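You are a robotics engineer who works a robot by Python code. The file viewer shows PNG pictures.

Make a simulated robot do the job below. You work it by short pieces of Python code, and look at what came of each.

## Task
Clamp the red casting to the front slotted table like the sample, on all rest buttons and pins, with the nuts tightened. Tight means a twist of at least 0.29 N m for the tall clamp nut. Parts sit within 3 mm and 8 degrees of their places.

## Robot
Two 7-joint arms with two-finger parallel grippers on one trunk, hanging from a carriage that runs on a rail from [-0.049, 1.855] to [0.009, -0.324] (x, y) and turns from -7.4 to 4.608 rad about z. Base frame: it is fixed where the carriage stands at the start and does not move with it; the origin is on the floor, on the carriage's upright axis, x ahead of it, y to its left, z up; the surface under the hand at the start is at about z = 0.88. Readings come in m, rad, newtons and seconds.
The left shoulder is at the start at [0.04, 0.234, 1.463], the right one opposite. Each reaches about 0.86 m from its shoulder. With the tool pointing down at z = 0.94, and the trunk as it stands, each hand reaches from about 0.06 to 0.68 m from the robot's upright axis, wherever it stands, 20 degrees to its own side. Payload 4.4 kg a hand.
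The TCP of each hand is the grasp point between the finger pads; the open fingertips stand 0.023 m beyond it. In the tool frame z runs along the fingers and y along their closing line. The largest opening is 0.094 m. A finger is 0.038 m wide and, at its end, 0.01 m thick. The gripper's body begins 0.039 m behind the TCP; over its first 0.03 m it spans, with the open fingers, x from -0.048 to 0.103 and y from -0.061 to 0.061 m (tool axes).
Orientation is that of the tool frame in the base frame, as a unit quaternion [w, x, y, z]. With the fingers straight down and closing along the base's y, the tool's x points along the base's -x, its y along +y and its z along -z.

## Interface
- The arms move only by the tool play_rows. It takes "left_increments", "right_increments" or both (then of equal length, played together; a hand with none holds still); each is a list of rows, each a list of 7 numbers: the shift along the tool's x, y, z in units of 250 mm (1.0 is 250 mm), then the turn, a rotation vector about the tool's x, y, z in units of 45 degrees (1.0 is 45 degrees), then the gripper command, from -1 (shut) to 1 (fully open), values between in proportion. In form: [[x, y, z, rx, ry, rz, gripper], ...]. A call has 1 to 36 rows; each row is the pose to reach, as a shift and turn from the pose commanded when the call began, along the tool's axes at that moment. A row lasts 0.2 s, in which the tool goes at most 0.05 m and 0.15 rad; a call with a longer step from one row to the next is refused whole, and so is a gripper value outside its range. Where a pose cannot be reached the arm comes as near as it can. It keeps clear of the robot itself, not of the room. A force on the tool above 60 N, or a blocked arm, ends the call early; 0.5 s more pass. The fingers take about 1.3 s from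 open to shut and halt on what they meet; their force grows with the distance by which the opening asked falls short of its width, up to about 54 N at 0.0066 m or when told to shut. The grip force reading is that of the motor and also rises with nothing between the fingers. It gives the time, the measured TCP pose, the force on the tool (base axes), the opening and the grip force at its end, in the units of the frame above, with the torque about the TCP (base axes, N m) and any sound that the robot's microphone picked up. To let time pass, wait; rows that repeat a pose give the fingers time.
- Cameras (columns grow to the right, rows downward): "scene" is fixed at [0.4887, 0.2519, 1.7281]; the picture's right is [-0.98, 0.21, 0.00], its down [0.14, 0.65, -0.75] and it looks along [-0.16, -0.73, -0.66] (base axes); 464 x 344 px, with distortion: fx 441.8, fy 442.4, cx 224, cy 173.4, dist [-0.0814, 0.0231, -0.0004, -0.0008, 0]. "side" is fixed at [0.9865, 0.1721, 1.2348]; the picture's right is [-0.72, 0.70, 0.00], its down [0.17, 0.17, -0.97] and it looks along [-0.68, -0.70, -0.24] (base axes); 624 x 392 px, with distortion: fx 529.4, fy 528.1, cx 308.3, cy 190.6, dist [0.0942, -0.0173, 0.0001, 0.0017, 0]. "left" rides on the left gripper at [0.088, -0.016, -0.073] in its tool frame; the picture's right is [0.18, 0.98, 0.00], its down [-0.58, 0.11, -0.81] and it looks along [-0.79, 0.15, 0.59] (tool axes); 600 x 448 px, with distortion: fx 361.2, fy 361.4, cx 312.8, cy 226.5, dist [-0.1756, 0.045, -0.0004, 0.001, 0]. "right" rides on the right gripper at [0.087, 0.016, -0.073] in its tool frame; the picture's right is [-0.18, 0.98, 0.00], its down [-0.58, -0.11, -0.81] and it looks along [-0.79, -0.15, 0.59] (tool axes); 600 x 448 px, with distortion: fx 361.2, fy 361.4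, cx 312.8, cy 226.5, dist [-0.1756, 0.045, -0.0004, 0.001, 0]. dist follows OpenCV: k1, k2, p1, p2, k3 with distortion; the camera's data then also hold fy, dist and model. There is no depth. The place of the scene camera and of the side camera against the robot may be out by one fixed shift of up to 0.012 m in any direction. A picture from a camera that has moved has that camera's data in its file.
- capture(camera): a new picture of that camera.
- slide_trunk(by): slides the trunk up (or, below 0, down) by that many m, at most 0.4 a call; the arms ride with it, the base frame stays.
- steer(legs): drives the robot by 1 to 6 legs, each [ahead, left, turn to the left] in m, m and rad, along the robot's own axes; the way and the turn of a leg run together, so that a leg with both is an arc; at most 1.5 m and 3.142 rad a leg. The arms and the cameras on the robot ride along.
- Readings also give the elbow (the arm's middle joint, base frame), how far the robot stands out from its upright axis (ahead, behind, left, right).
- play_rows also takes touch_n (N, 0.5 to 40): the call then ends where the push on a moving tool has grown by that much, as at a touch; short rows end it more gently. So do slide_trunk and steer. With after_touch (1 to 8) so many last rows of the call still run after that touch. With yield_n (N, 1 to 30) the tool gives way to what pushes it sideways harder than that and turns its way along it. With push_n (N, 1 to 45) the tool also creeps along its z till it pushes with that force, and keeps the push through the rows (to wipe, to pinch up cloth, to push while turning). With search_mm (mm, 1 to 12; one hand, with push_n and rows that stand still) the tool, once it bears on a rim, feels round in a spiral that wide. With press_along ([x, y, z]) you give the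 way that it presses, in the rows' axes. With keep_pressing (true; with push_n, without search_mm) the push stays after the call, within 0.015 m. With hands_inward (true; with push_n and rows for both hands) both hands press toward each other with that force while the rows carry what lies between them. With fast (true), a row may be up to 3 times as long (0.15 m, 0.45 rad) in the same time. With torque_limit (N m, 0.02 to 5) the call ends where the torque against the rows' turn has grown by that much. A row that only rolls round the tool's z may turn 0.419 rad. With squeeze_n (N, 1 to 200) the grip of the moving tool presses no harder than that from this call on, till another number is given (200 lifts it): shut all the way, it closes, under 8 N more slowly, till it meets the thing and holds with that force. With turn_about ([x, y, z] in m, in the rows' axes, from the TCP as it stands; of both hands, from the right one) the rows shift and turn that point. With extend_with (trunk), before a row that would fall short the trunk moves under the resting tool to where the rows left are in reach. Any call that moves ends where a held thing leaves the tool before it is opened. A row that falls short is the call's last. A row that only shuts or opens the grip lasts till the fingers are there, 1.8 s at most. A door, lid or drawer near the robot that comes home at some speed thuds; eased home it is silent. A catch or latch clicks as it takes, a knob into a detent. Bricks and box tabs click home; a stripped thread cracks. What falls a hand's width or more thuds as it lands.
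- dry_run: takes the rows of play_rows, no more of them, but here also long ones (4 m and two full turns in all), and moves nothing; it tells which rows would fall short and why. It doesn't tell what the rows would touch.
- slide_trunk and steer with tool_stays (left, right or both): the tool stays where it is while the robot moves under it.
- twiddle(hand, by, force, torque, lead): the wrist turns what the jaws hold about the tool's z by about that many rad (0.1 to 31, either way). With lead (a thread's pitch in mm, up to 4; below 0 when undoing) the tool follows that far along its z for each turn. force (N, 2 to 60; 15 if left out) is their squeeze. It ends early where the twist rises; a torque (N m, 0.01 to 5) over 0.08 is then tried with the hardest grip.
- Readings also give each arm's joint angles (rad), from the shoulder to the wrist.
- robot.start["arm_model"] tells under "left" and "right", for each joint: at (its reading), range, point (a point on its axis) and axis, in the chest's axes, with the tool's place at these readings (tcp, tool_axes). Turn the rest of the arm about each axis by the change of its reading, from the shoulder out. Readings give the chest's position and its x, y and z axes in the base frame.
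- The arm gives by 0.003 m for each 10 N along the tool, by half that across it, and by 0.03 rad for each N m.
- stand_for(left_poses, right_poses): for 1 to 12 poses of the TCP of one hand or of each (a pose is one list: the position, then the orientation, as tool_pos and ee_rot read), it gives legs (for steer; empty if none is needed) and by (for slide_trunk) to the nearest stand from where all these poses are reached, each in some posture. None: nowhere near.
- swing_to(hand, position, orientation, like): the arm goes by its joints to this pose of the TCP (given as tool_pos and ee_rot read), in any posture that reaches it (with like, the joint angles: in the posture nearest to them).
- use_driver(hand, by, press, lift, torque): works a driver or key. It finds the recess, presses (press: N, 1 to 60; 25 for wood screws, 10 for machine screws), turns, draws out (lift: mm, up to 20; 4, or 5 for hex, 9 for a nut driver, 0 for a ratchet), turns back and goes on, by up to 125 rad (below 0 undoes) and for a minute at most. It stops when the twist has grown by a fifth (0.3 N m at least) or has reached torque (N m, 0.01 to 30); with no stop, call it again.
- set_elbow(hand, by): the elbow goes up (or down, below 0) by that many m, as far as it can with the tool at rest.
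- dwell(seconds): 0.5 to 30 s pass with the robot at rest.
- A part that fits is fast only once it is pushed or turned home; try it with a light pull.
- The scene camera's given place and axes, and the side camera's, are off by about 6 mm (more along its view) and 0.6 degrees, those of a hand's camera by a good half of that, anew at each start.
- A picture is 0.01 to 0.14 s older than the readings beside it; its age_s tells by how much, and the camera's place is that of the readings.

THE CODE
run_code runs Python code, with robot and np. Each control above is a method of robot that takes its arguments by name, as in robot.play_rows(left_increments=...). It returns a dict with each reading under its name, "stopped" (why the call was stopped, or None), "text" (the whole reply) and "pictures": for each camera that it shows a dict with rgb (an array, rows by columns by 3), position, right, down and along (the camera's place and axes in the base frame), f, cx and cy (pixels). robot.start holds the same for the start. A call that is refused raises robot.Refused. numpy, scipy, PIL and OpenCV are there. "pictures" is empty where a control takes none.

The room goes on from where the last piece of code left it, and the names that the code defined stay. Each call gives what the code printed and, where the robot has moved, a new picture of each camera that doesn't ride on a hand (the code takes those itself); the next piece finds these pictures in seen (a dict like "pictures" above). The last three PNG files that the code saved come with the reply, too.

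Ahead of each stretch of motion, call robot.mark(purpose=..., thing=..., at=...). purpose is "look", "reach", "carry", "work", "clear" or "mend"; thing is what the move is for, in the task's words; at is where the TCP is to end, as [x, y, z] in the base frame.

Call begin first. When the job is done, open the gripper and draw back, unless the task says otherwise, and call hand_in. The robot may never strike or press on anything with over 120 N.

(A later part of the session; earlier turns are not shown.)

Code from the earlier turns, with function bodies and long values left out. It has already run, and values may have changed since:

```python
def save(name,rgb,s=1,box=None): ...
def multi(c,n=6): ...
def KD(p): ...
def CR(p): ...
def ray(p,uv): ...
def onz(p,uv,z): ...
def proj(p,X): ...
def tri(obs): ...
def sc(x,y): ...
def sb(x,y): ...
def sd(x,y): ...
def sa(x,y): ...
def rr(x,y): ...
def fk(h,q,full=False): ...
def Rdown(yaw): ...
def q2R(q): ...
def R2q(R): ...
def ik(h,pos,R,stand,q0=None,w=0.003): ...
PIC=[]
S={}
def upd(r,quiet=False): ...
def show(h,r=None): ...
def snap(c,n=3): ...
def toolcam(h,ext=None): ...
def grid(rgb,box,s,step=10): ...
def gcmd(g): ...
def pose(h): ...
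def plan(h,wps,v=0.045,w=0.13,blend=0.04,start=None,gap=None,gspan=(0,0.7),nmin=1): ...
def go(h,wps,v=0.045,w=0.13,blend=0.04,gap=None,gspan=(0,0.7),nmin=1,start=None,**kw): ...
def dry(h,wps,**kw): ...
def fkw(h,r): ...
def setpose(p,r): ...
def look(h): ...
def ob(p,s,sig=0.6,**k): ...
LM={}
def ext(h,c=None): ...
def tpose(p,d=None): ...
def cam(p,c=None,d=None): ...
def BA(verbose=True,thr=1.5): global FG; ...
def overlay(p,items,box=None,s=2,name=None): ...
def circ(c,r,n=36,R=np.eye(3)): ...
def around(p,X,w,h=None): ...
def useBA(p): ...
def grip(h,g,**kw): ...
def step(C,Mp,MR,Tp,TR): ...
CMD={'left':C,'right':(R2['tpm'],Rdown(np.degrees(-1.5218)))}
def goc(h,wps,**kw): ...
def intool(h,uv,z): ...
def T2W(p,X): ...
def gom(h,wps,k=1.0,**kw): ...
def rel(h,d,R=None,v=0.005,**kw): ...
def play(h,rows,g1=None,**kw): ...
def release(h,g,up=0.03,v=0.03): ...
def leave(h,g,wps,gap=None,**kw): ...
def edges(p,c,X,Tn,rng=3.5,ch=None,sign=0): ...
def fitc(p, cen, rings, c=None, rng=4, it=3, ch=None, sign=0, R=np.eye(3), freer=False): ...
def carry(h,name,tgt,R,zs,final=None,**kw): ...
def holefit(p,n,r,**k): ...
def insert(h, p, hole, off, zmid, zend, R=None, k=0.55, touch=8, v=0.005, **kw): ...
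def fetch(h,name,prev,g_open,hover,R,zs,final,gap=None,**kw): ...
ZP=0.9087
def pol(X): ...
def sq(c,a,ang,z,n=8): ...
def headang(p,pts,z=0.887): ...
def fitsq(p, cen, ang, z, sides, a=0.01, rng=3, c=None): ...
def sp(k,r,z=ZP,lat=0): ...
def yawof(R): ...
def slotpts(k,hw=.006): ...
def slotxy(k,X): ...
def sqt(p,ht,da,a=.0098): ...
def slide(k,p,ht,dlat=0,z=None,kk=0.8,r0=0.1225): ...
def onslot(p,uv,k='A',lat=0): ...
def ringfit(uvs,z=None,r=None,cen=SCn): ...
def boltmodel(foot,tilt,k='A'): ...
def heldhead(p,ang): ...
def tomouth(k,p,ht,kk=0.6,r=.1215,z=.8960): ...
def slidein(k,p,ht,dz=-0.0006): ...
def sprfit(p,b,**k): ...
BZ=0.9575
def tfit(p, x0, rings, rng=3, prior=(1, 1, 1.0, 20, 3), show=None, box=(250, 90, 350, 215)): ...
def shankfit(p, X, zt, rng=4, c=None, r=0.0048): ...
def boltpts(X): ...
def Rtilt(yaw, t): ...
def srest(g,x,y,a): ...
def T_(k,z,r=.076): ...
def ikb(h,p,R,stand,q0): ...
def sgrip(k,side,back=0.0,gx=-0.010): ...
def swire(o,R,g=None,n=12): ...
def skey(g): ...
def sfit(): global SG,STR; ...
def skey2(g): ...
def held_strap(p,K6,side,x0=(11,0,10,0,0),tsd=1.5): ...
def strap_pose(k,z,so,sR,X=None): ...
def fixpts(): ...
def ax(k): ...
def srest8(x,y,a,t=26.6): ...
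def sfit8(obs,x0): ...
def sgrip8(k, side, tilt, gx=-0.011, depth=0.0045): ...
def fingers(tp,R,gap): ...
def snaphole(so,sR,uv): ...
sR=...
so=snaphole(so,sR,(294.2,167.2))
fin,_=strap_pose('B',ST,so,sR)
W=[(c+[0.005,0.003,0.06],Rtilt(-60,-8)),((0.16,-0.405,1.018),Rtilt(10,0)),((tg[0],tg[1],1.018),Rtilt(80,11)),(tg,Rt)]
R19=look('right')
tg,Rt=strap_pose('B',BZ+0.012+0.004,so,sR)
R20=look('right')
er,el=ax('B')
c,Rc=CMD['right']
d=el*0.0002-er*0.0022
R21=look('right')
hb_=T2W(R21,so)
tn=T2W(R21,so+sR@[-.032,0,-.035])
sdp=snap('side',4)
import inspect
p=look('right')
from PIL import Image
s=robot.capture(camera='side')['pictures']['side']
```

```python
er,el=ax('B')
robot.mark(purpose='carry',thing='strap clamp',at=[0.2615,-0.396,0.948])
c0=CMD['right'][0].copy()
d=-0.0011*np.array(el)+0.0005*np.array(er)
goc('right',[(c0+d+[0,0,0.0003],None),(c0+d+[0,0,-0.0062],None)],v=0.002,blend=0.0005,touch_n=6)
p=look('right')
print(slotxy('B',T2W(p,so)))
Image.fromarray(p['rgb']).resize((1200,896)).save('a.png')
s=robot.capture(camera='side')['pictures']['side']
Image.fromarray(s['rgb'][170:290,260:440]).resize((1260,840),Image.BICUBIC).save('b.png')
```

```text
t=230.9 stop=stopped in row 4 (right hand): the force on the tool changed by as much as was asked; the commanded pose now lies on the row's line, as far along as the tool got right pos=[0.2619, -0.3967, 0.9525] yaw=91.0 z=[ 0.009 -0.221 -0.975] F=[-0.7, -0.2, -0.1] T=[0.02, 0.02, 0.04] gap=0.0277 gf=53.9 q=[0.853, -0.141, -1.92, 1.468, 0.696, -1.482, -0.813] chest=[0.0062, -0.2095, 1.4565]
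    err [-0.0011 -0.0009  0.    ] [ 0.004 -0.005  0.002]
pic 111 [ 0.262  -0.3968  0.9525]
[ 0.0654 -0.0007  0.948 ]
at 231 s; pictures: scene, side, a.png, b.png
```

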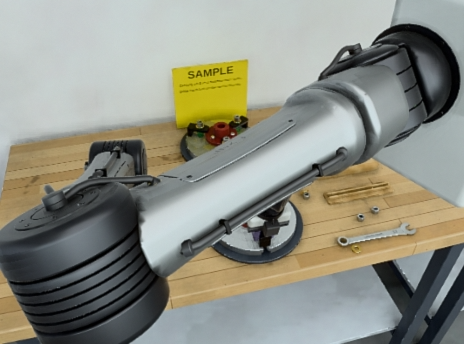

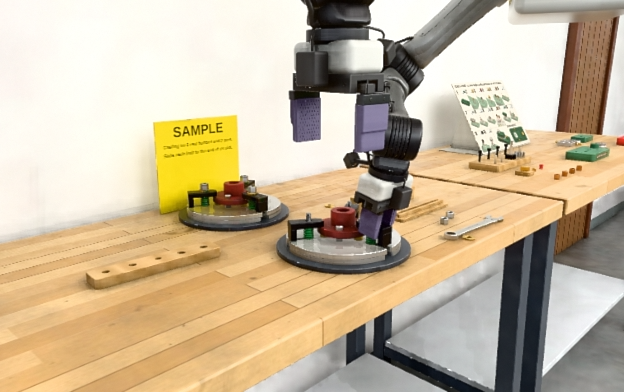

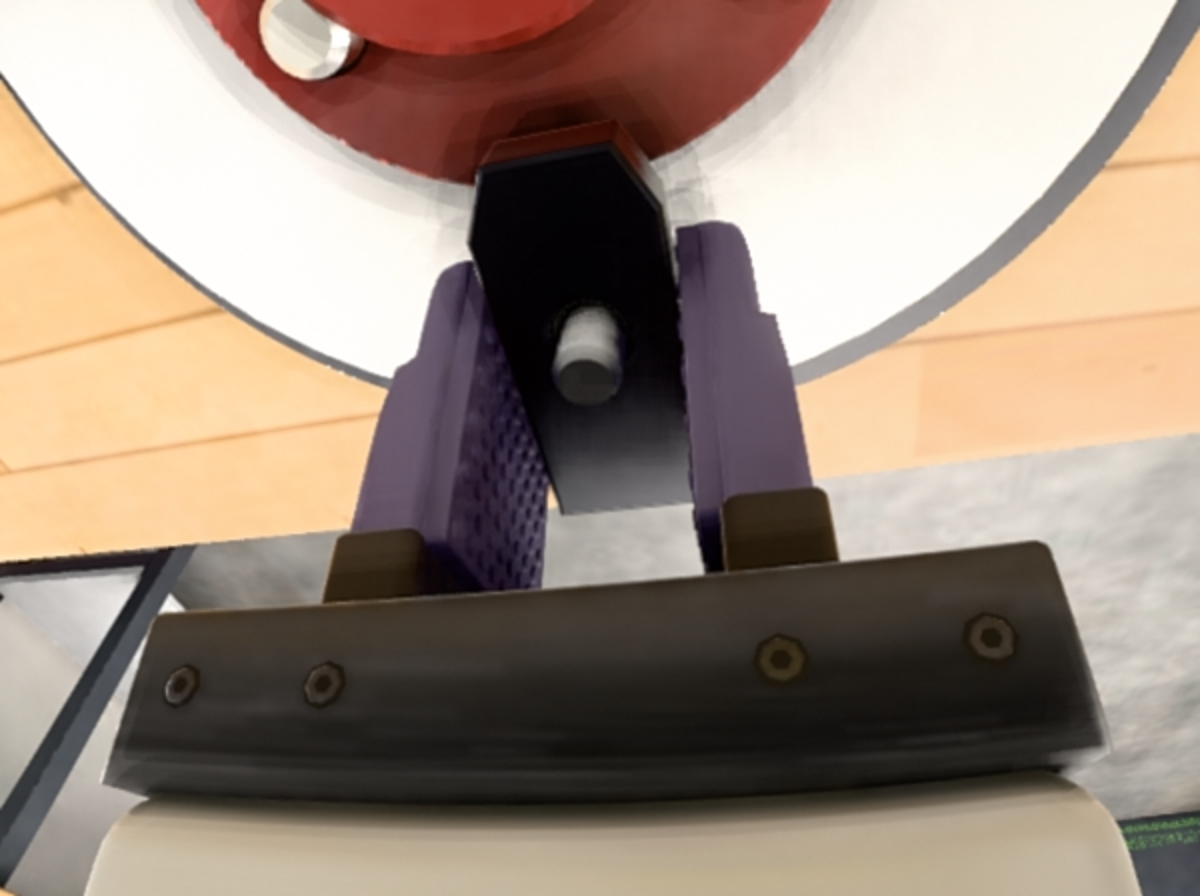

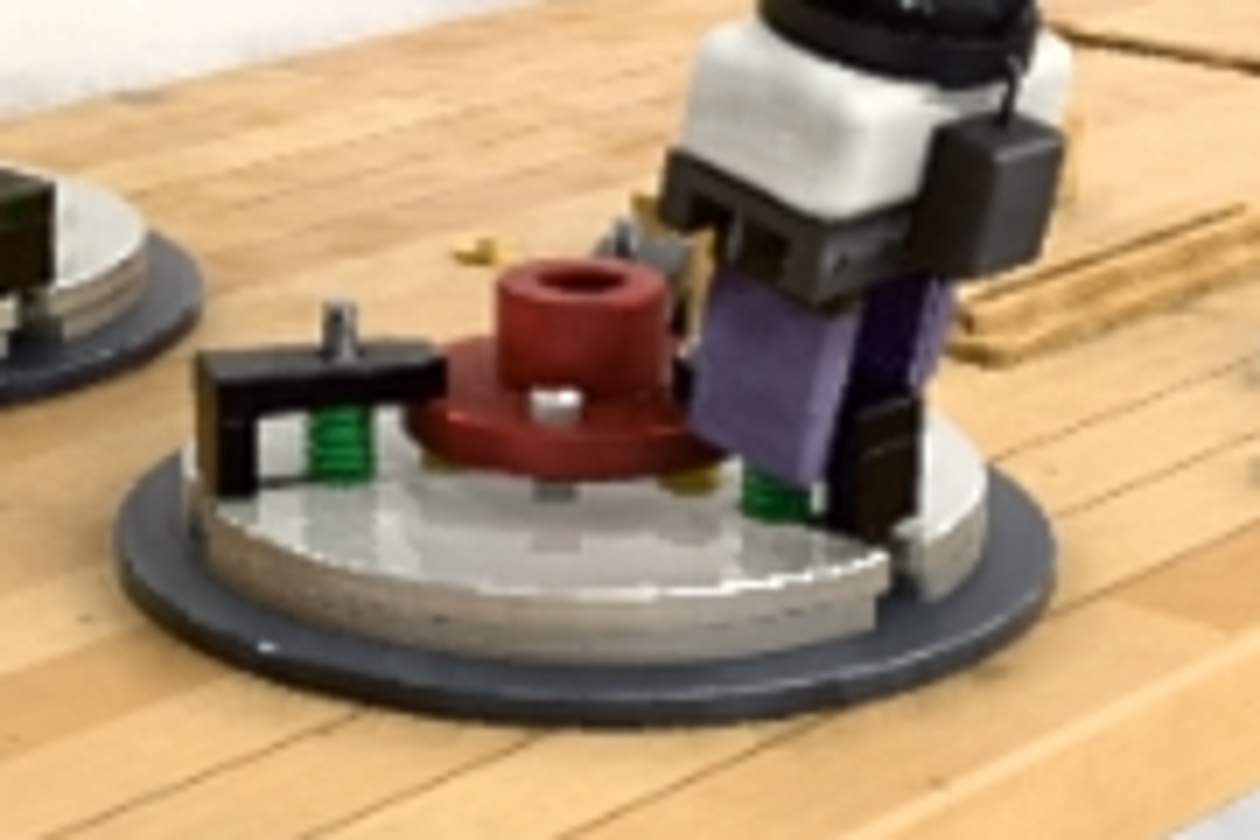

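```python
print(S['text'] if 'text' in S else S.keys())
print(so, sR)
ps=snap('side',5)
Rw=p['tRm']@sR if 'tRm' in p else None
print(np.round(Rw,3))
def strappts(k,z=0.9433,r=0.068,lat=0):
    pts=[]
    for dr in np.linspace(-0.027,0.0375,14):
        for l in (-0.0138,0.0138): pts.append(sp(k,r+dr,z,lat+l))
    for zz in np.linspace(ZP,z,8):
        for l in (-0.0138,0.0138): pts.append(sp(k,r+0.0375,zz,lat+l))
    return np.array(pts)
overlay(ps,[strappts('B'),strappts('A'),slotpts('B'),circ(sp('B',.068),0.008,12),circ(sp('A',.069),0.008,12)],(280,205,410,270),10,'a.png')
overlay(ps,[],(350,215,400,260),24,'b.png')
pc=snap('scene',5)
overlay(pc,[],(225,195,305,265),14,'c.png')
```

```text
time: 230.9
left_tool_pos: [0.5428, -0.2379, 1.1635]
left_ee_rot: [0.0, 0.029, 1.0, 0.0]
left_contact_force: [0.4, 0.1, -0.5]
left_wrist_torque: [0.02, 0.01, 0.02]
left_finger_gap: 0.0937
left_grip_force: 0.1
left_joint angles: [0.942, 1.71, -1.456, 2.278, 1.286, -1.134, 1.66]
left_elbow: [0.5578, 0.0539, 1.4719]
right_tool_pos: [0.2619, -0.3967, 0.9525]
right_ee_rot: [0.076, 0.709, -0.696, 0.081]
right_contact_force: [-0.7, -0.2, -0.1]
right_wrist_torque: [0.02, 0.02, 0.04]
right_finger_gap: 0.0277
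right_grip_force: 53.9
right_joint angles: [0.853, -0.141, -1.92, 1.468, 0.696, -1.482, -0.813]
right_elbow: [0.0154, -0.5526, 1.2063]
right joints allow a turn about the tool's z of: [2.967, -2.443]
trunk travel left (down, up): [-0.593, 0.177]
robot x, y, heading: [0.0052, -0.2097, -1.084]
stands out: [0.389, 0.094, 0.679, 0.299]
chest position: [0.0062, -0.2095, 1.4565]
chest axes: [[0.4698, -0.8828, -0.0001], [0.8828, 0.4698, -0.0002], [0.0002, 0.0, 1.0]]
stopped in row 4 (right hand): the force on the tool changed by as much as was asked; the commanded pose now lies on the row's line, as far along as the tool got
[0.0131 0.0002 0.0075] [[ 0.9744 -0.0071  0.2248]
 [-0.0073 -1.      0.    ]
 [ 0.2248 -0.0016 -0.9744]]
[[ 0.025  1.    -0.004]
 [-1.     0.025 -0.003]
 [-0.003  0.004  1.   ]]
at 231 s; pictures: a.png, b.png, c.png
```

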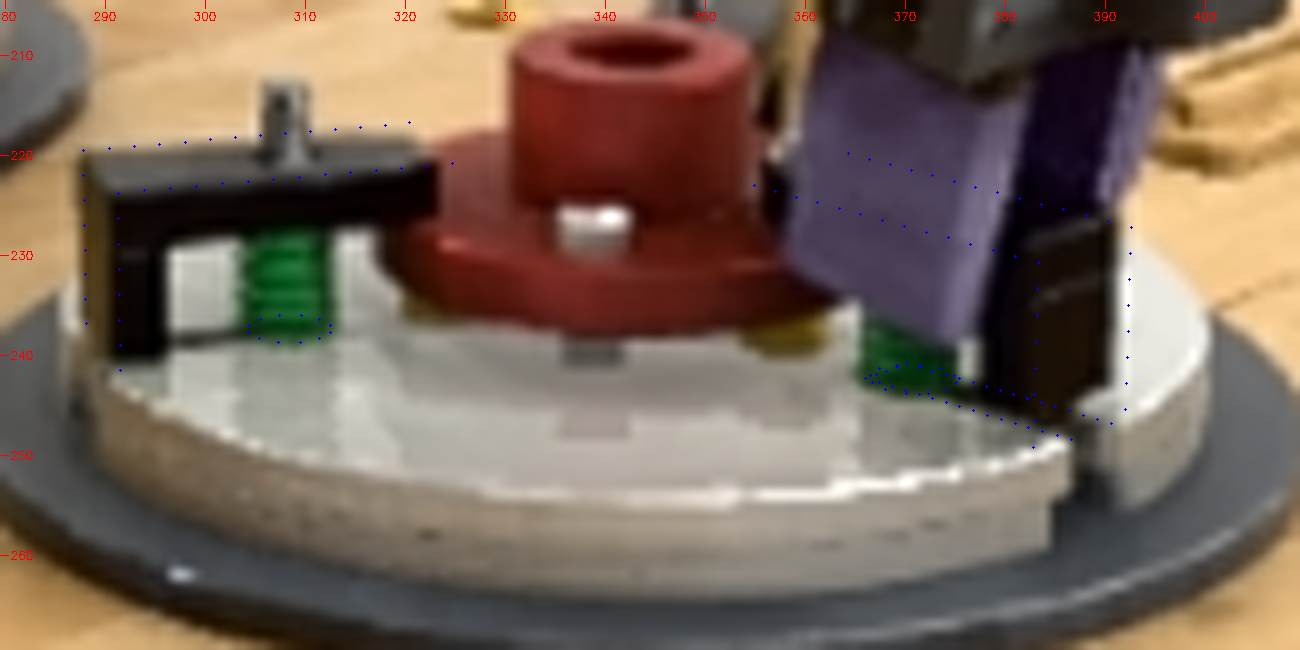

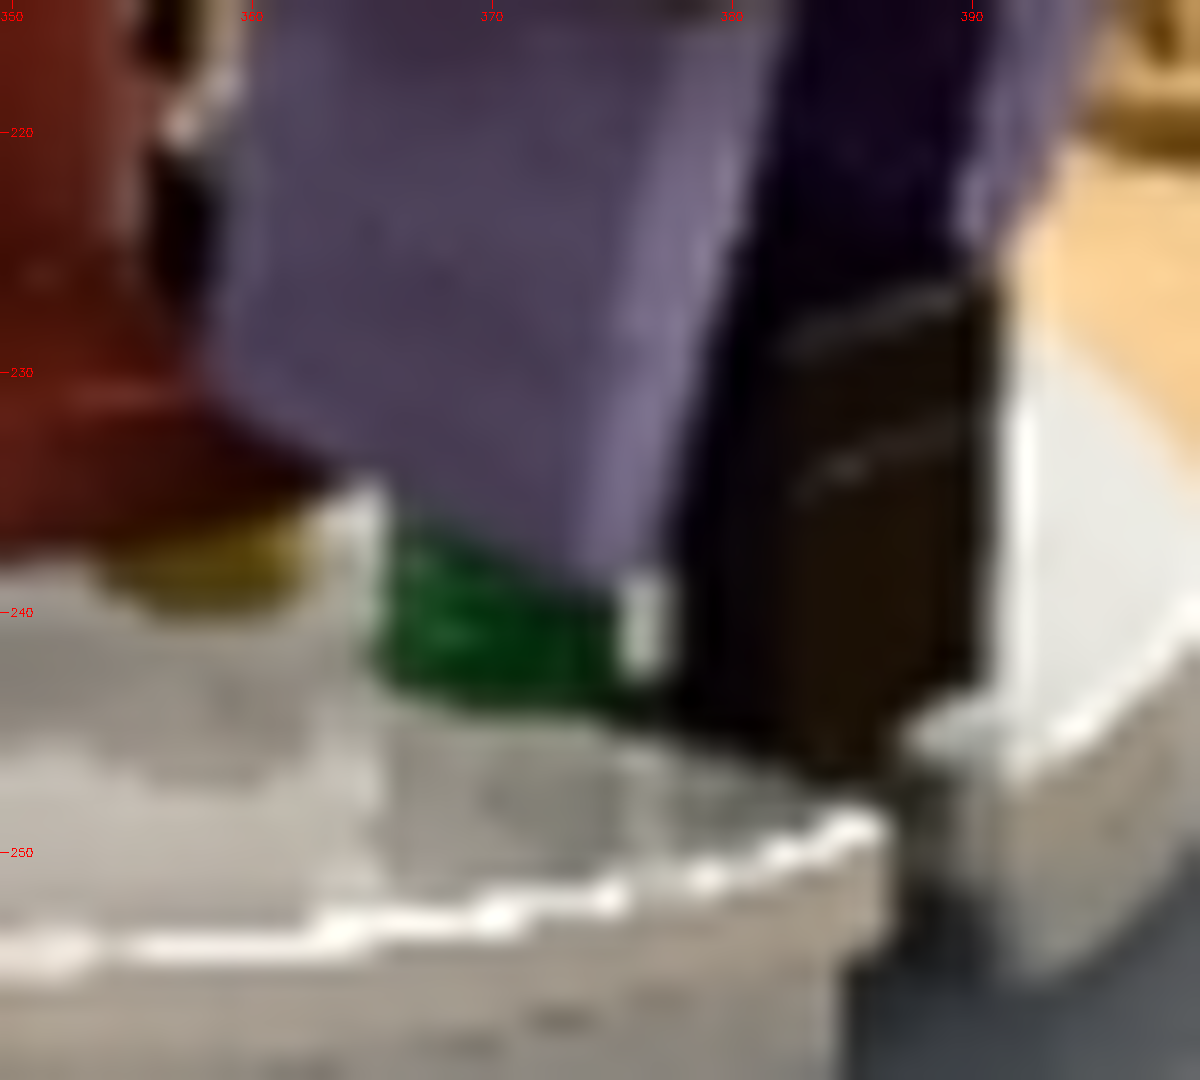

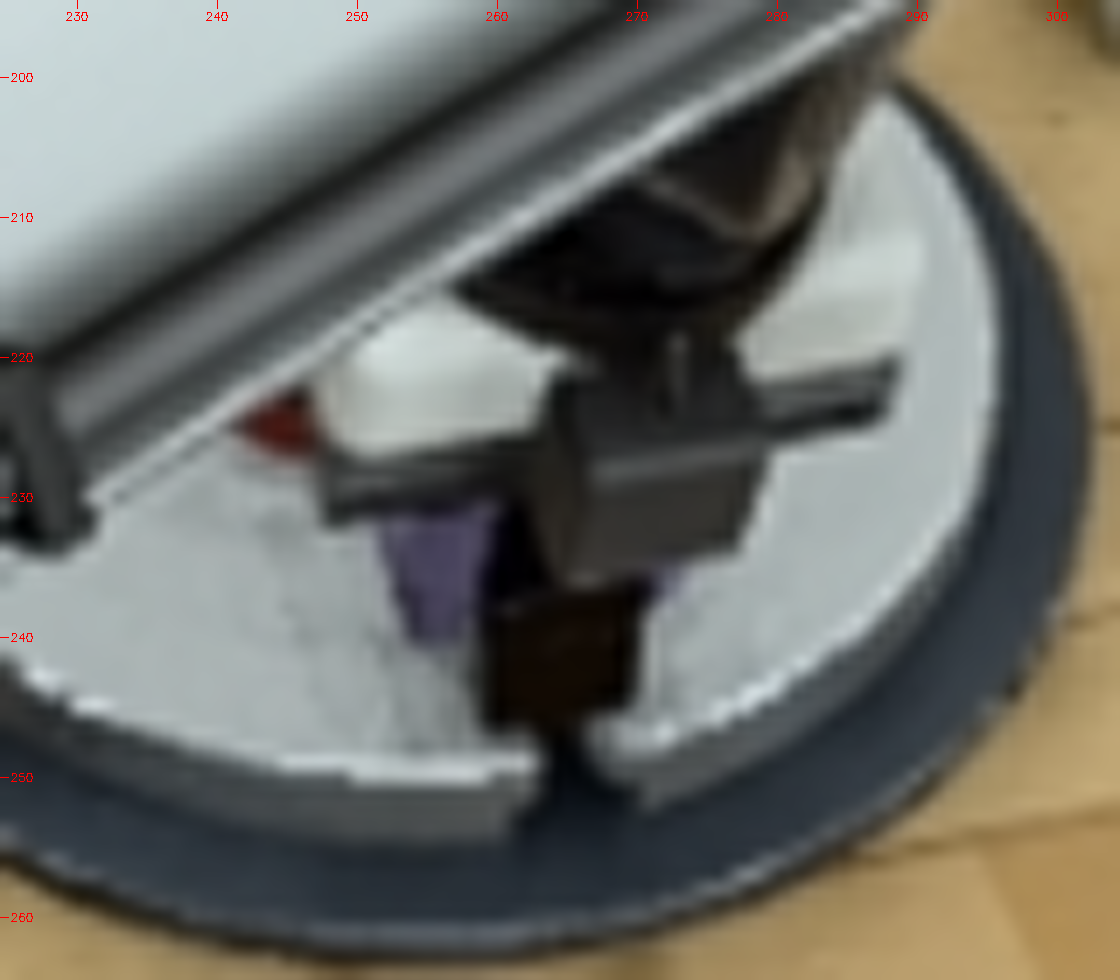

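```python
robot.mark(purpose='work',thing='strap clamp',at=[0.2615,-0.396,0.948])
Rc=CMD['right'][1]
dn=Rc.T@np.array([0,0,-1.0])
r=upd(robot.play_rows(right_increments=[[0,0,0,0,0,0,-1]]*6,push_n=5,press_along=dn.tolist(),keep_pressing=True))
print(r['text'])
p=look('right'); print(slotxy('B',T2W(p,so)))
Ts=[];Fs=[]
for i in range(12):
    rr=robot.capture(camera='right')
    Ts.append(rr.get('right_wrist_torque'));Fs.append(rr.get('right_contact_force'))
print(Ts,Fs)
Image.fromarray(p['rgb']).resize((1200,896)).save('a.png')
```

```text
time: 232.3
left_tool_pos: [0.5427, -0.238, 1.1634]
left_ee_rot: [0.0, 0.029, 1.0, 0.0]
left_contact_force: [0.0, -0.9, 0.4]
left_mean force: [0.0, 0.0, -0.16]
left_wrist_torque: [0.03, 0.02, 0.01]
left_finger_gap: 0.0937
left_grip_force: 0.0
left_joint angles: [0.942, 1.71, -1.456, 2.278, 1.286, -1.134, 1.66]
left_elbow: [0.5578, 0.0539, 1.4719]
right_tool_pos: [0.2615, -0.3962, 0.9518]
right_ee_rot: [0.077, 0.709, -0.696, 0.079]
right_contact_force: [-2.3, -0.4, 0.9]
right_mean force: [-2.29, -0.03, 2.18]
right_still pressing with: 5
right_wrist_torque: [0.04, 0.11, 0.06]
right_finger_gap: 0.0277
right_grip_force: 54.0
right_joint angles: [0.852, -0.141, -1.922, 1.468, 0.698, -1.48, -0.817]
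right_elbow: [0.0154, -0.5526, 1.2063]
right joints allow a turn about the tool's z of: [2.967, -2.443]
trunk travel left (down, up): [-0.593, 0.177]
robot x, y, heading: [0.0052, -0.2097, -1.084]
stands out: [0.388, 0.094, 0.679, 0.299]
chest position: [0.0062, -0.2096, 1.4565]
chest axes: [[0.4698, -0.8828, -0.0001], [0.8828, 0.4698, -0.0003], [0.0003, 0.0001, 1.0]]
pic 114 [ 0.2611 -0.3961  0.9512]
[0.0662 0.0002 0.9467]
[None, None, None, None, None, None, None, None, None, None, None, None] [None, None, None, None, None, None, None, None, None, None, None, None]
at 232 s; pictures: scene, side, a.png
```

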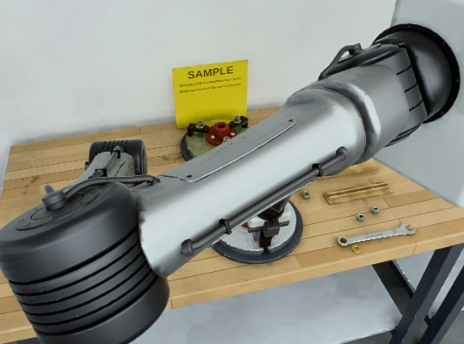

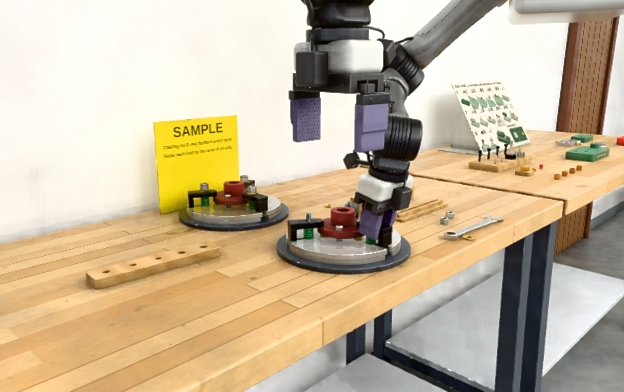

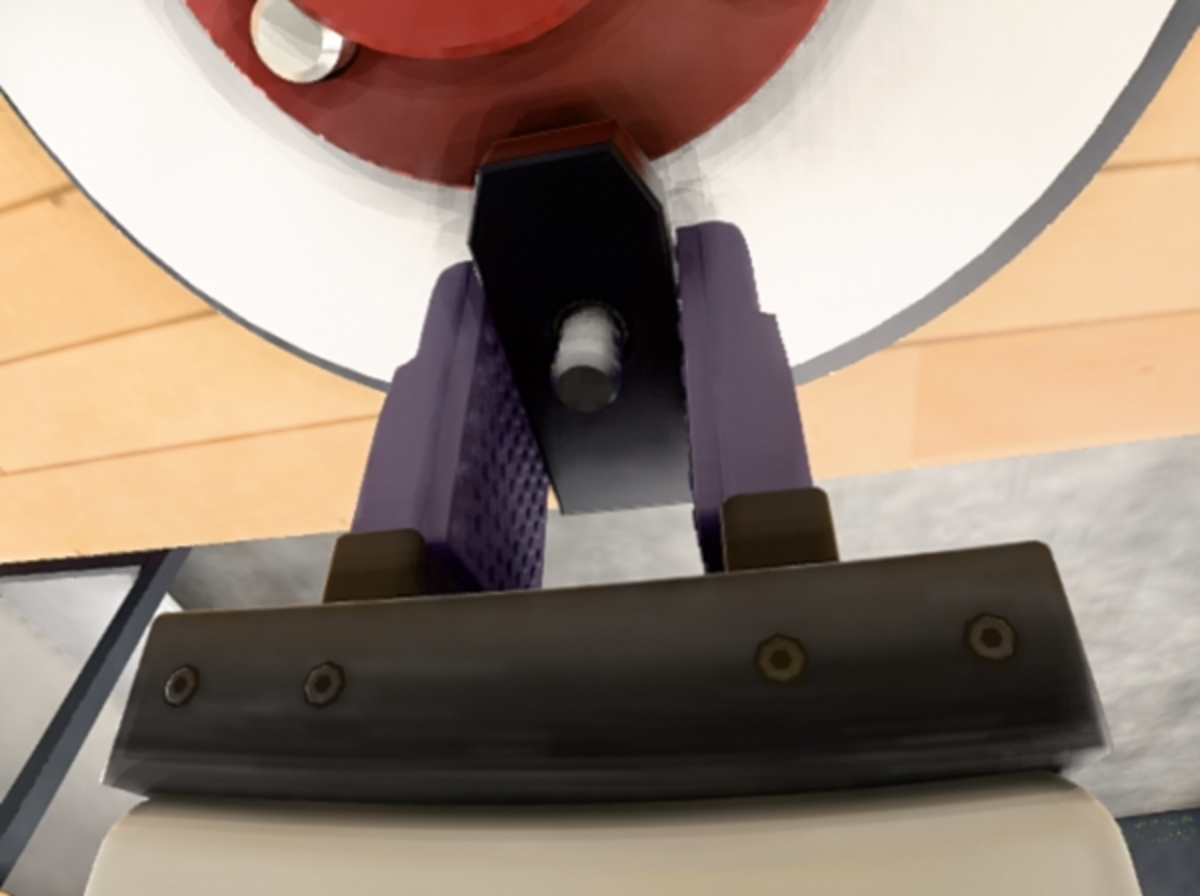

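```python
from scipy.spatial.transform import Rotation as Ro
robot.mark(purpose='work',thing='strap clamp',at=[0.2600,-0.396,0.948])
Rc=CMD['right'][1]
dn=Rc.T@np.array([0,0,-1.0])
rows=[]
n=5
for i in range(1,n+5):
    f=min(1,i/n)
    d=Rc.T@np.array([-0.0020*f,0.0004*f,0])
    rv=Rc.T@np.array([0,0,np.radians(2.0)*f])
    rows.append(list(d/0.25)+list(rv/(np.pi/4))+[-1])
r=upd(robot.play_rows(right_increments=rows,push_n=5,press_along=dn.tolist(),turn_about=so.tolist()))
show('right'); print(r.get('right_mean force'))
p=look('right'); print(slotxy('B',T2W(p,so)), slotxy('B',T2W(p,so+sR@np.array([-0.033,0,-0.035]))))
Image.fromarray(p['rgb']).resize((1200,896)).save('a.png')
```

```text
t=234.3 stop=None right pos=[0.2609, -0.3956, 0.9478] yaw=92.8 z=[ 0.015 -0.223 -0.975] F=[1.8, -0.4, 2.7] T=[0.05, -0.05, -0.07] gap=0.0277 gf=53.8 q=[0.852, -0.14, -1.932, 1.466, 0.689, -1.468, -0.836] chest=[0.0066, -0.2097, 1.4566]
[1.33, -0.8, 3.11]
pic 115 [ 0.2604 -0.3956  0.9479]
[0.0667 0.0004 0.9435] [0.0998 0.0014 0.9085]
at 234 s; pictures: scene, side, a.png
```

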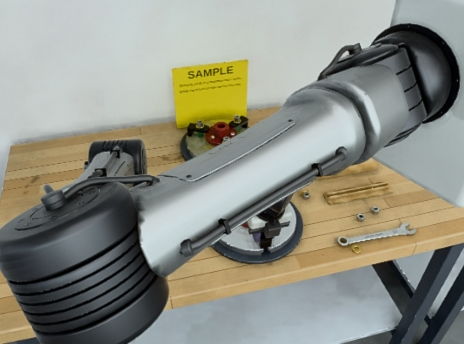

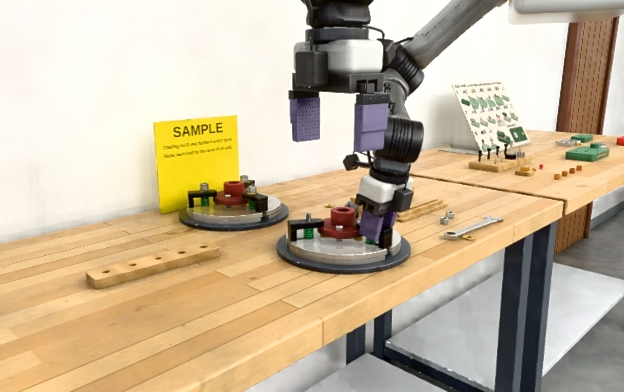

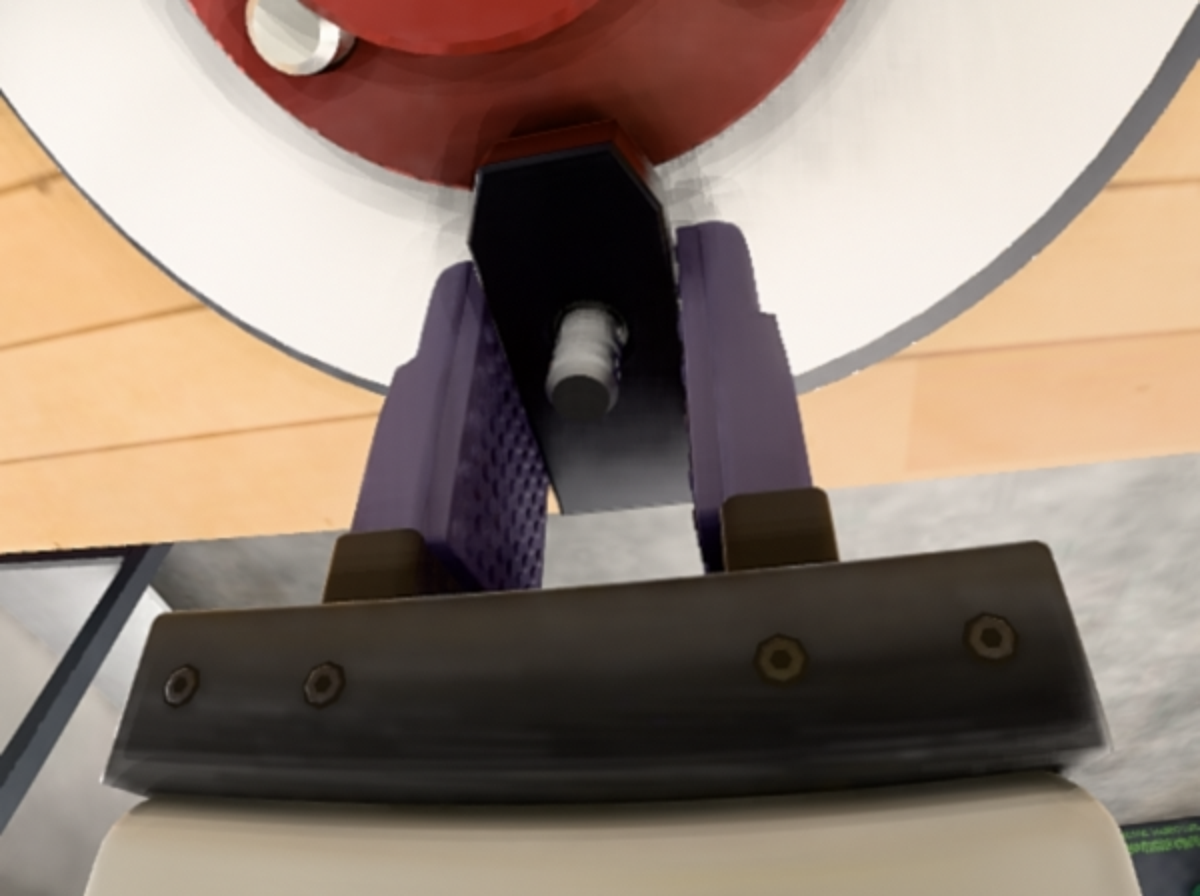

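```python
pm,Rm=tpose(p)
Rc=Ro.from_rotvec([0,0,np.radians(2.0)]).as_matrix()@CMD['right'][1]
CMD['right']=(np.array([0.2605,-0.3954,0.9470]),Rc)
print(np.round(Rc,3),np.round(Rm,3))
print({k:np.round(v,4).tolist() for k,v in LM.items() if any(s in k for s in ('w','nut'))})
print(dry('right',[(np.array([0.2605,-0.3954,1.0]),Rc),(np.array([0.0345,-0.329,1.0]),Rdown(90)),(np.array([0.0345,-0.329,0.9035]),Rdown(90))],start=CMD['right']))
pc=snap('scene',5); ps=snap('side',5)
overlay(pc,[],(295,180,425,265),9,'a.png')
overlay(ps,[],(425,205,515,250),14,'b.png')
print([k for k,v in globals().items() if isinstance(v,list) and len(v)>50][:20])
```

```text
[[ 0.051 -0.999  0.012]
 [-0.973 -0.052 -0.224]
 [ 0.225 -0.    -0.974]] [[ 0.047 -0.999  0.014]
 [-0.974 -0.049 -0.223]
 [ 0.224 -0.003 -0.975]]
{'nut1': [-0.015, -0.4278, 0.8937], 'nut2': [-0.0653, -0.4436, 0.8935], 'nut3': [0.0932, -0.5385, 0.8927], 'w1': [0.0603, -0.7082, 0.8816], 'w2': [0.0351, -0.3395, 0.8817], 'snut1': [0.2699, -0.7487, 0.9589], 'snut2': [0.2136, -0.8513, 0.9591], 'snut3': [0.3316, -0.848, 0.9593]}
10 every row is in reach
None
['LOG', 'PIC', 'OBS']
at 234 s; pictures: scene, side, a.png, b.png
```

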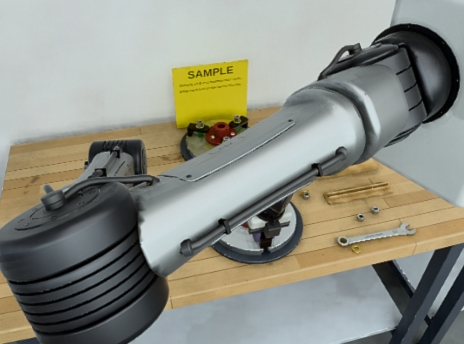

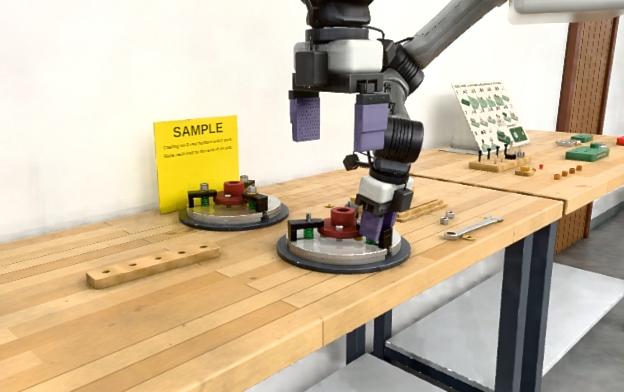

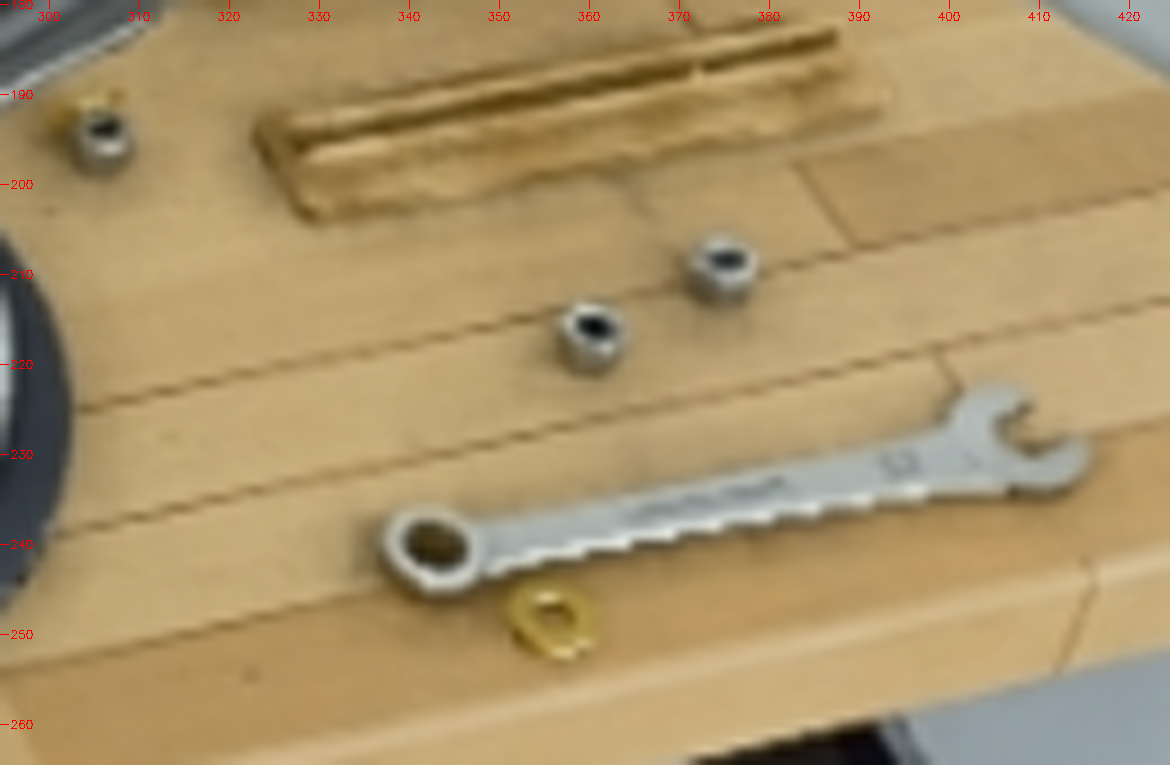

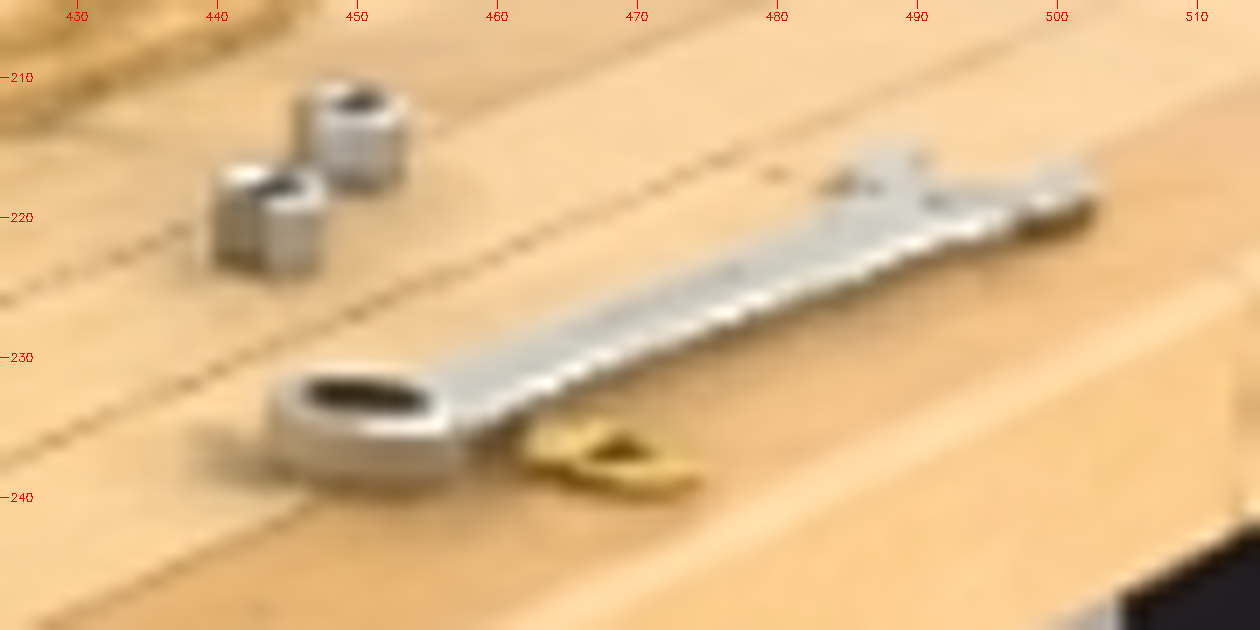

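```python
import cv2
def bestviews(X,n=6,minpx=15):
    out=[]
    for i,q in enumerate(PIC):
        try:
            c=cam(q); uv=np.array(proj(c,np.array(X))).ravel()
        except Exception as e: continue
        H,W=q['rgb'].shape[:2]
        d=np.array(X)-np.array(q['position'])
        if d@np.array(q['along'])<0.03: continue
        ang=np.degrees(np.arccos(d@np.array(q['along'])/np.linalg.norm(d)))
        if ang<50 and minpx<uv[0]<W-minpx and minpx<uv[1]<H-minpx: out.append((np.linalg.norm(d),i,uv))
    out.sort(key=lambda t:t[0]); return out[:n]
def sheet(X,n,name,half=0.03,S_=280):
    tiles=[]
    for d,i,uv in bestviews(X,n):
        q=PIC[i]; w=int(half/d*q['f'])+2
        im=cv2.getRectSubPix(np.ascontiguousarray(q['rgb']),(2*w,2*w),(float(uv[0]),float(uv[1])))
        im=cv2.resize(im,(S_,S_),interpolation=cv2.INTER_CUBIC)
        cv2.putText(im,f'{i} {d:.2f}',(3,14),0,0.5,(255,0,0),1); tiles.append(im)
    while len(tiles)%5: tiles.append(np.zeros((S_,S_,3),np.uint8))
    Image.fromarray(np.vstack([np.hstack(tiles[i:i+5]) for i in range(0,len(tiles),5)])).save(name)
sheet(LM['w1'],15,'a.png'); sheet(LM['w2'],15,'b.png'); sheet([0.0925,-0.548,0.889],15,'c.png')
```

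```text
at 234 s; pictures: a.png, b.png, c.png
```

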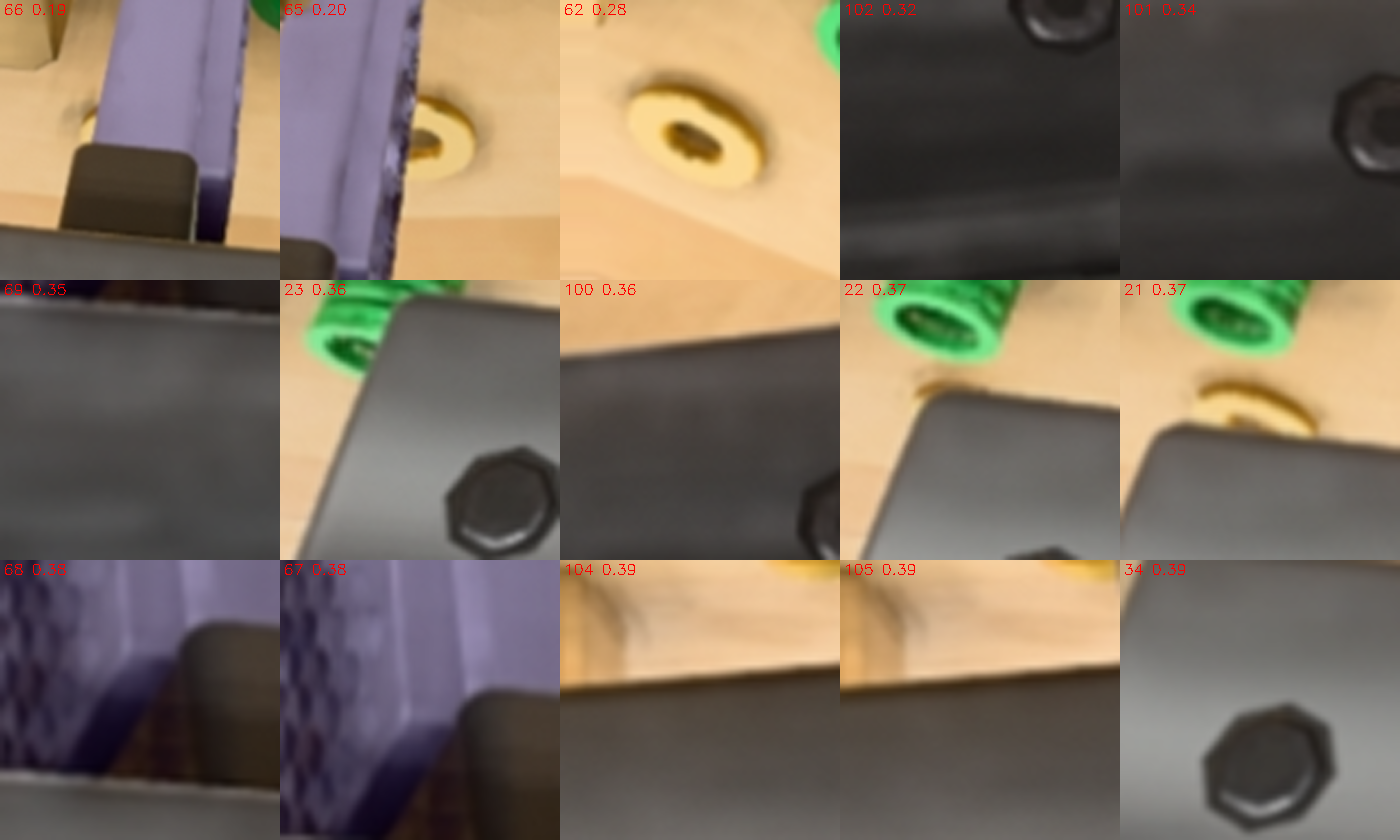

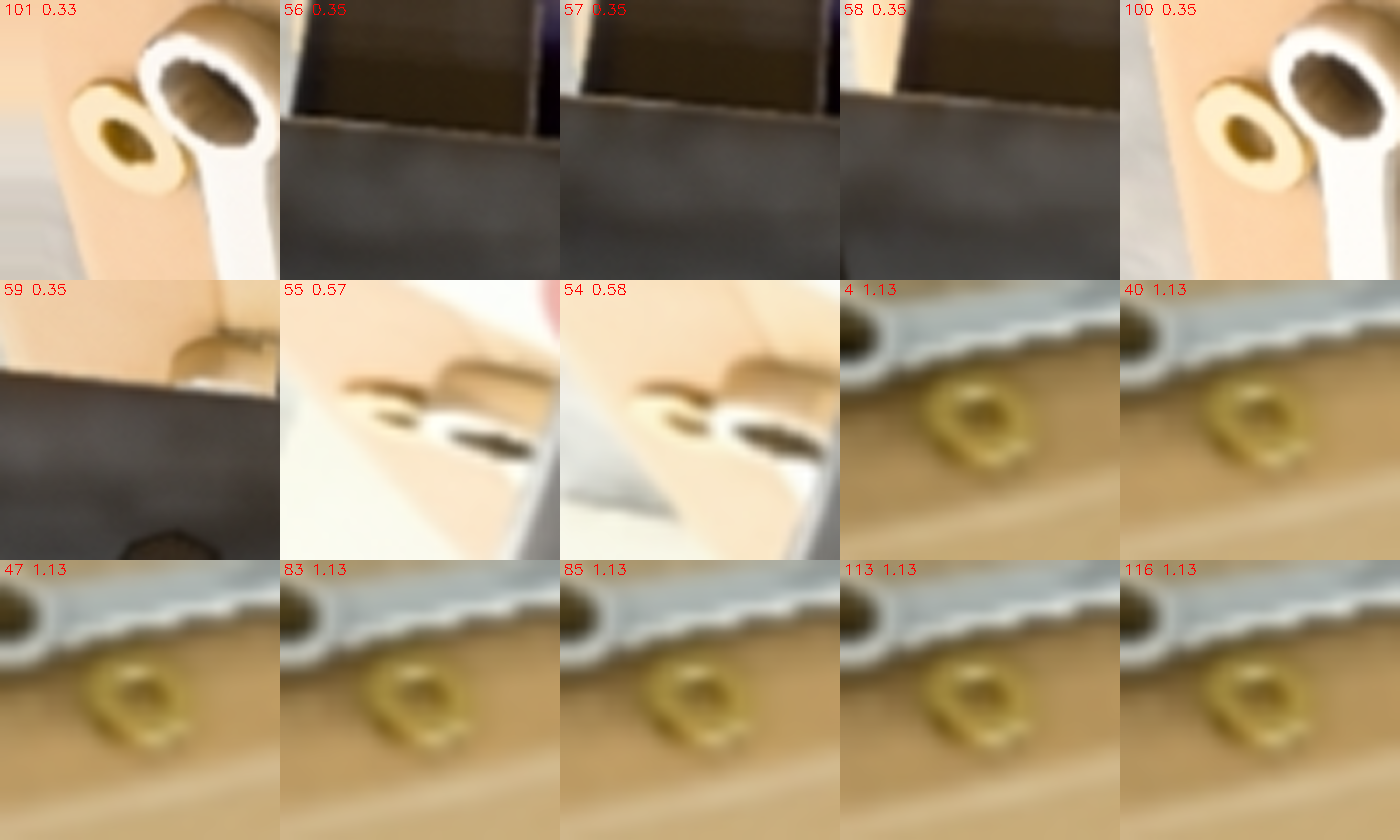

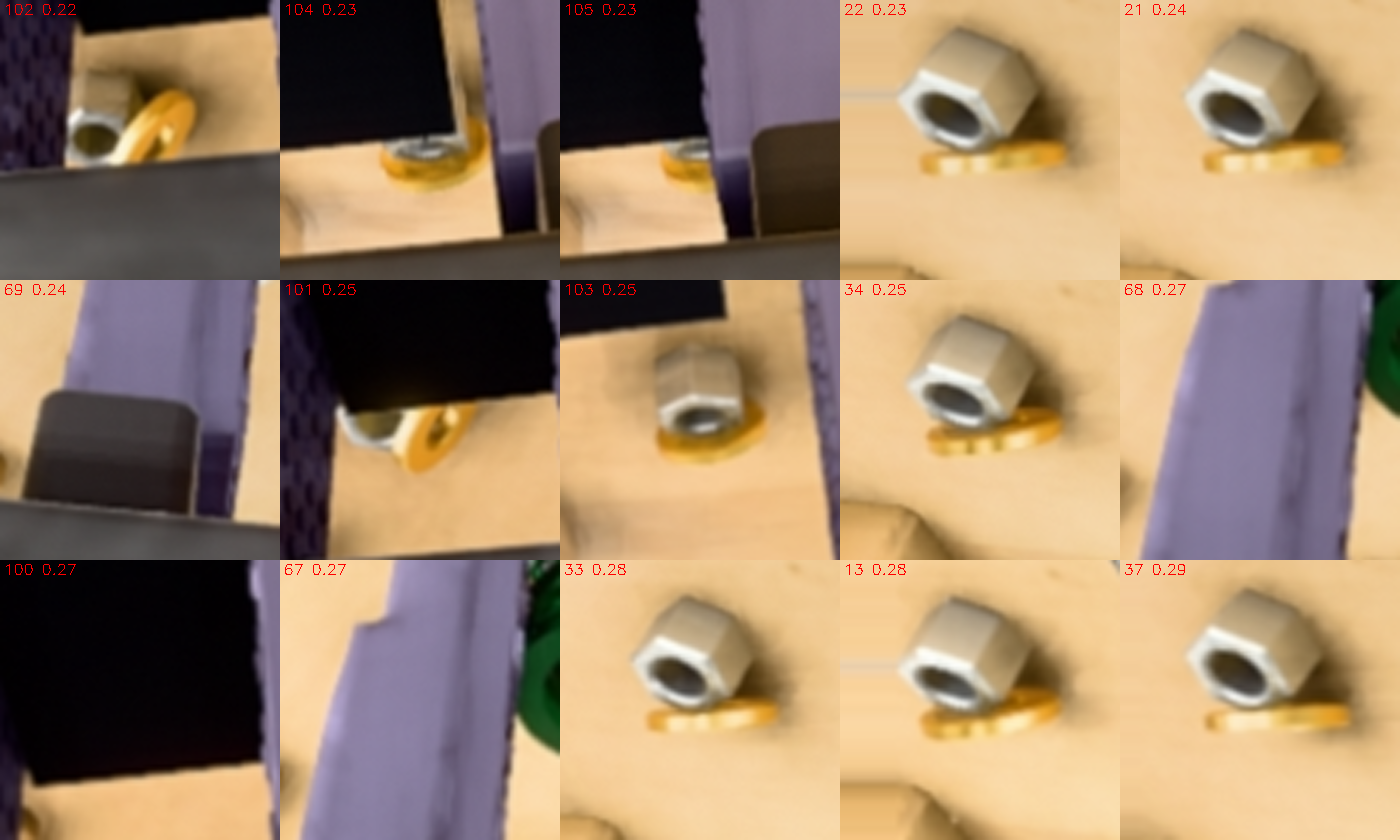

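```python
def wpts(c,R=np.eye(3),ro=0.0125,ri=0.0053,t=0.003,n=28):
    c=np.array(c); z=R[:,2]
    return [circ(c+z*t/2,ro,n,R),circ(c-z*t/2,ro,n,R),circ(c+z*t/2,ri,n//2,R)]
def tiles(ids,items,X,name,half=0.022,S_=460,cols=3):
    T=[]
    for i in ids:
        q=PIC[i] if isinstance(i,int) else i
        c=cam(q); uv=np.array(proj(c,np.array(X))).ravel(); d=np.linalg.norm(np.array(X)-q['position'])
        w=half/d*q['f']; s=S_/(2*w)
        M=np.array([[s,0,S_/2-s*uv[0]],[0,s,S_/2-s*uv[1]]])
        im=cv2.warpAffine(np.ascontiguousarray(q['rgb']),M,(S_,S_),flags=cv2.INTER_CUBIC)
        cols_=[(255,0,0),(0,0,255),(0,160,0),(255,0,255),(0,200,200),(0,0,0)]
        for j,P in enumerate(items):
            for u in np.array(proj(c,np.array(P))).reshape(-1,2):
                v=M@np.r_[u,1]; cv2.circle(im,(int(round(v[0])),int(round(v[1]))),1,cols_[j%6],-1)
        cv2.putText(im,f'{i if isinstance(i,int) else ""}',(3,14),0,0.5,(255,0,0),1); T.append(im)
    while len(T)%cols: T.append(np.zeros((S_,S_,3),np.uint8))
    Image.fromarray(np.vstack([np.hstack(T[i:i+cols]) for i in range(0,len(T),cols)])).save(name)
tiles([62,65,21],wpts([0.0603,-0.7082,0.8815]),[0.0603,-0.7082,0.8815],'a.png')
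tiles([100,101],wpts([0.0351,-0.3395,0.8815]),[0.0351,-0.3395,0.8815],'b.png',cols=2)
def Rlean(az,tilt):
    # normal leans towards azimuth az
    a=np.radians(az); k=np.array([-np.sin(a),np.cos(a),0])
    return Ro.from_rotvec(k*np.radians(tilt)).as_matrix()@Ro.from_rotvec([0,0,a]).as_matrix()
W3=np.array([0.0945,-0.5515,0.891]); R3=Rlean(-80,58)
tiles([102,104,22,101,103,34],wpts(W3,R3),W3,'c.png')
```

```text
at 234 s; pictures: a.png, b.png, c.png
```

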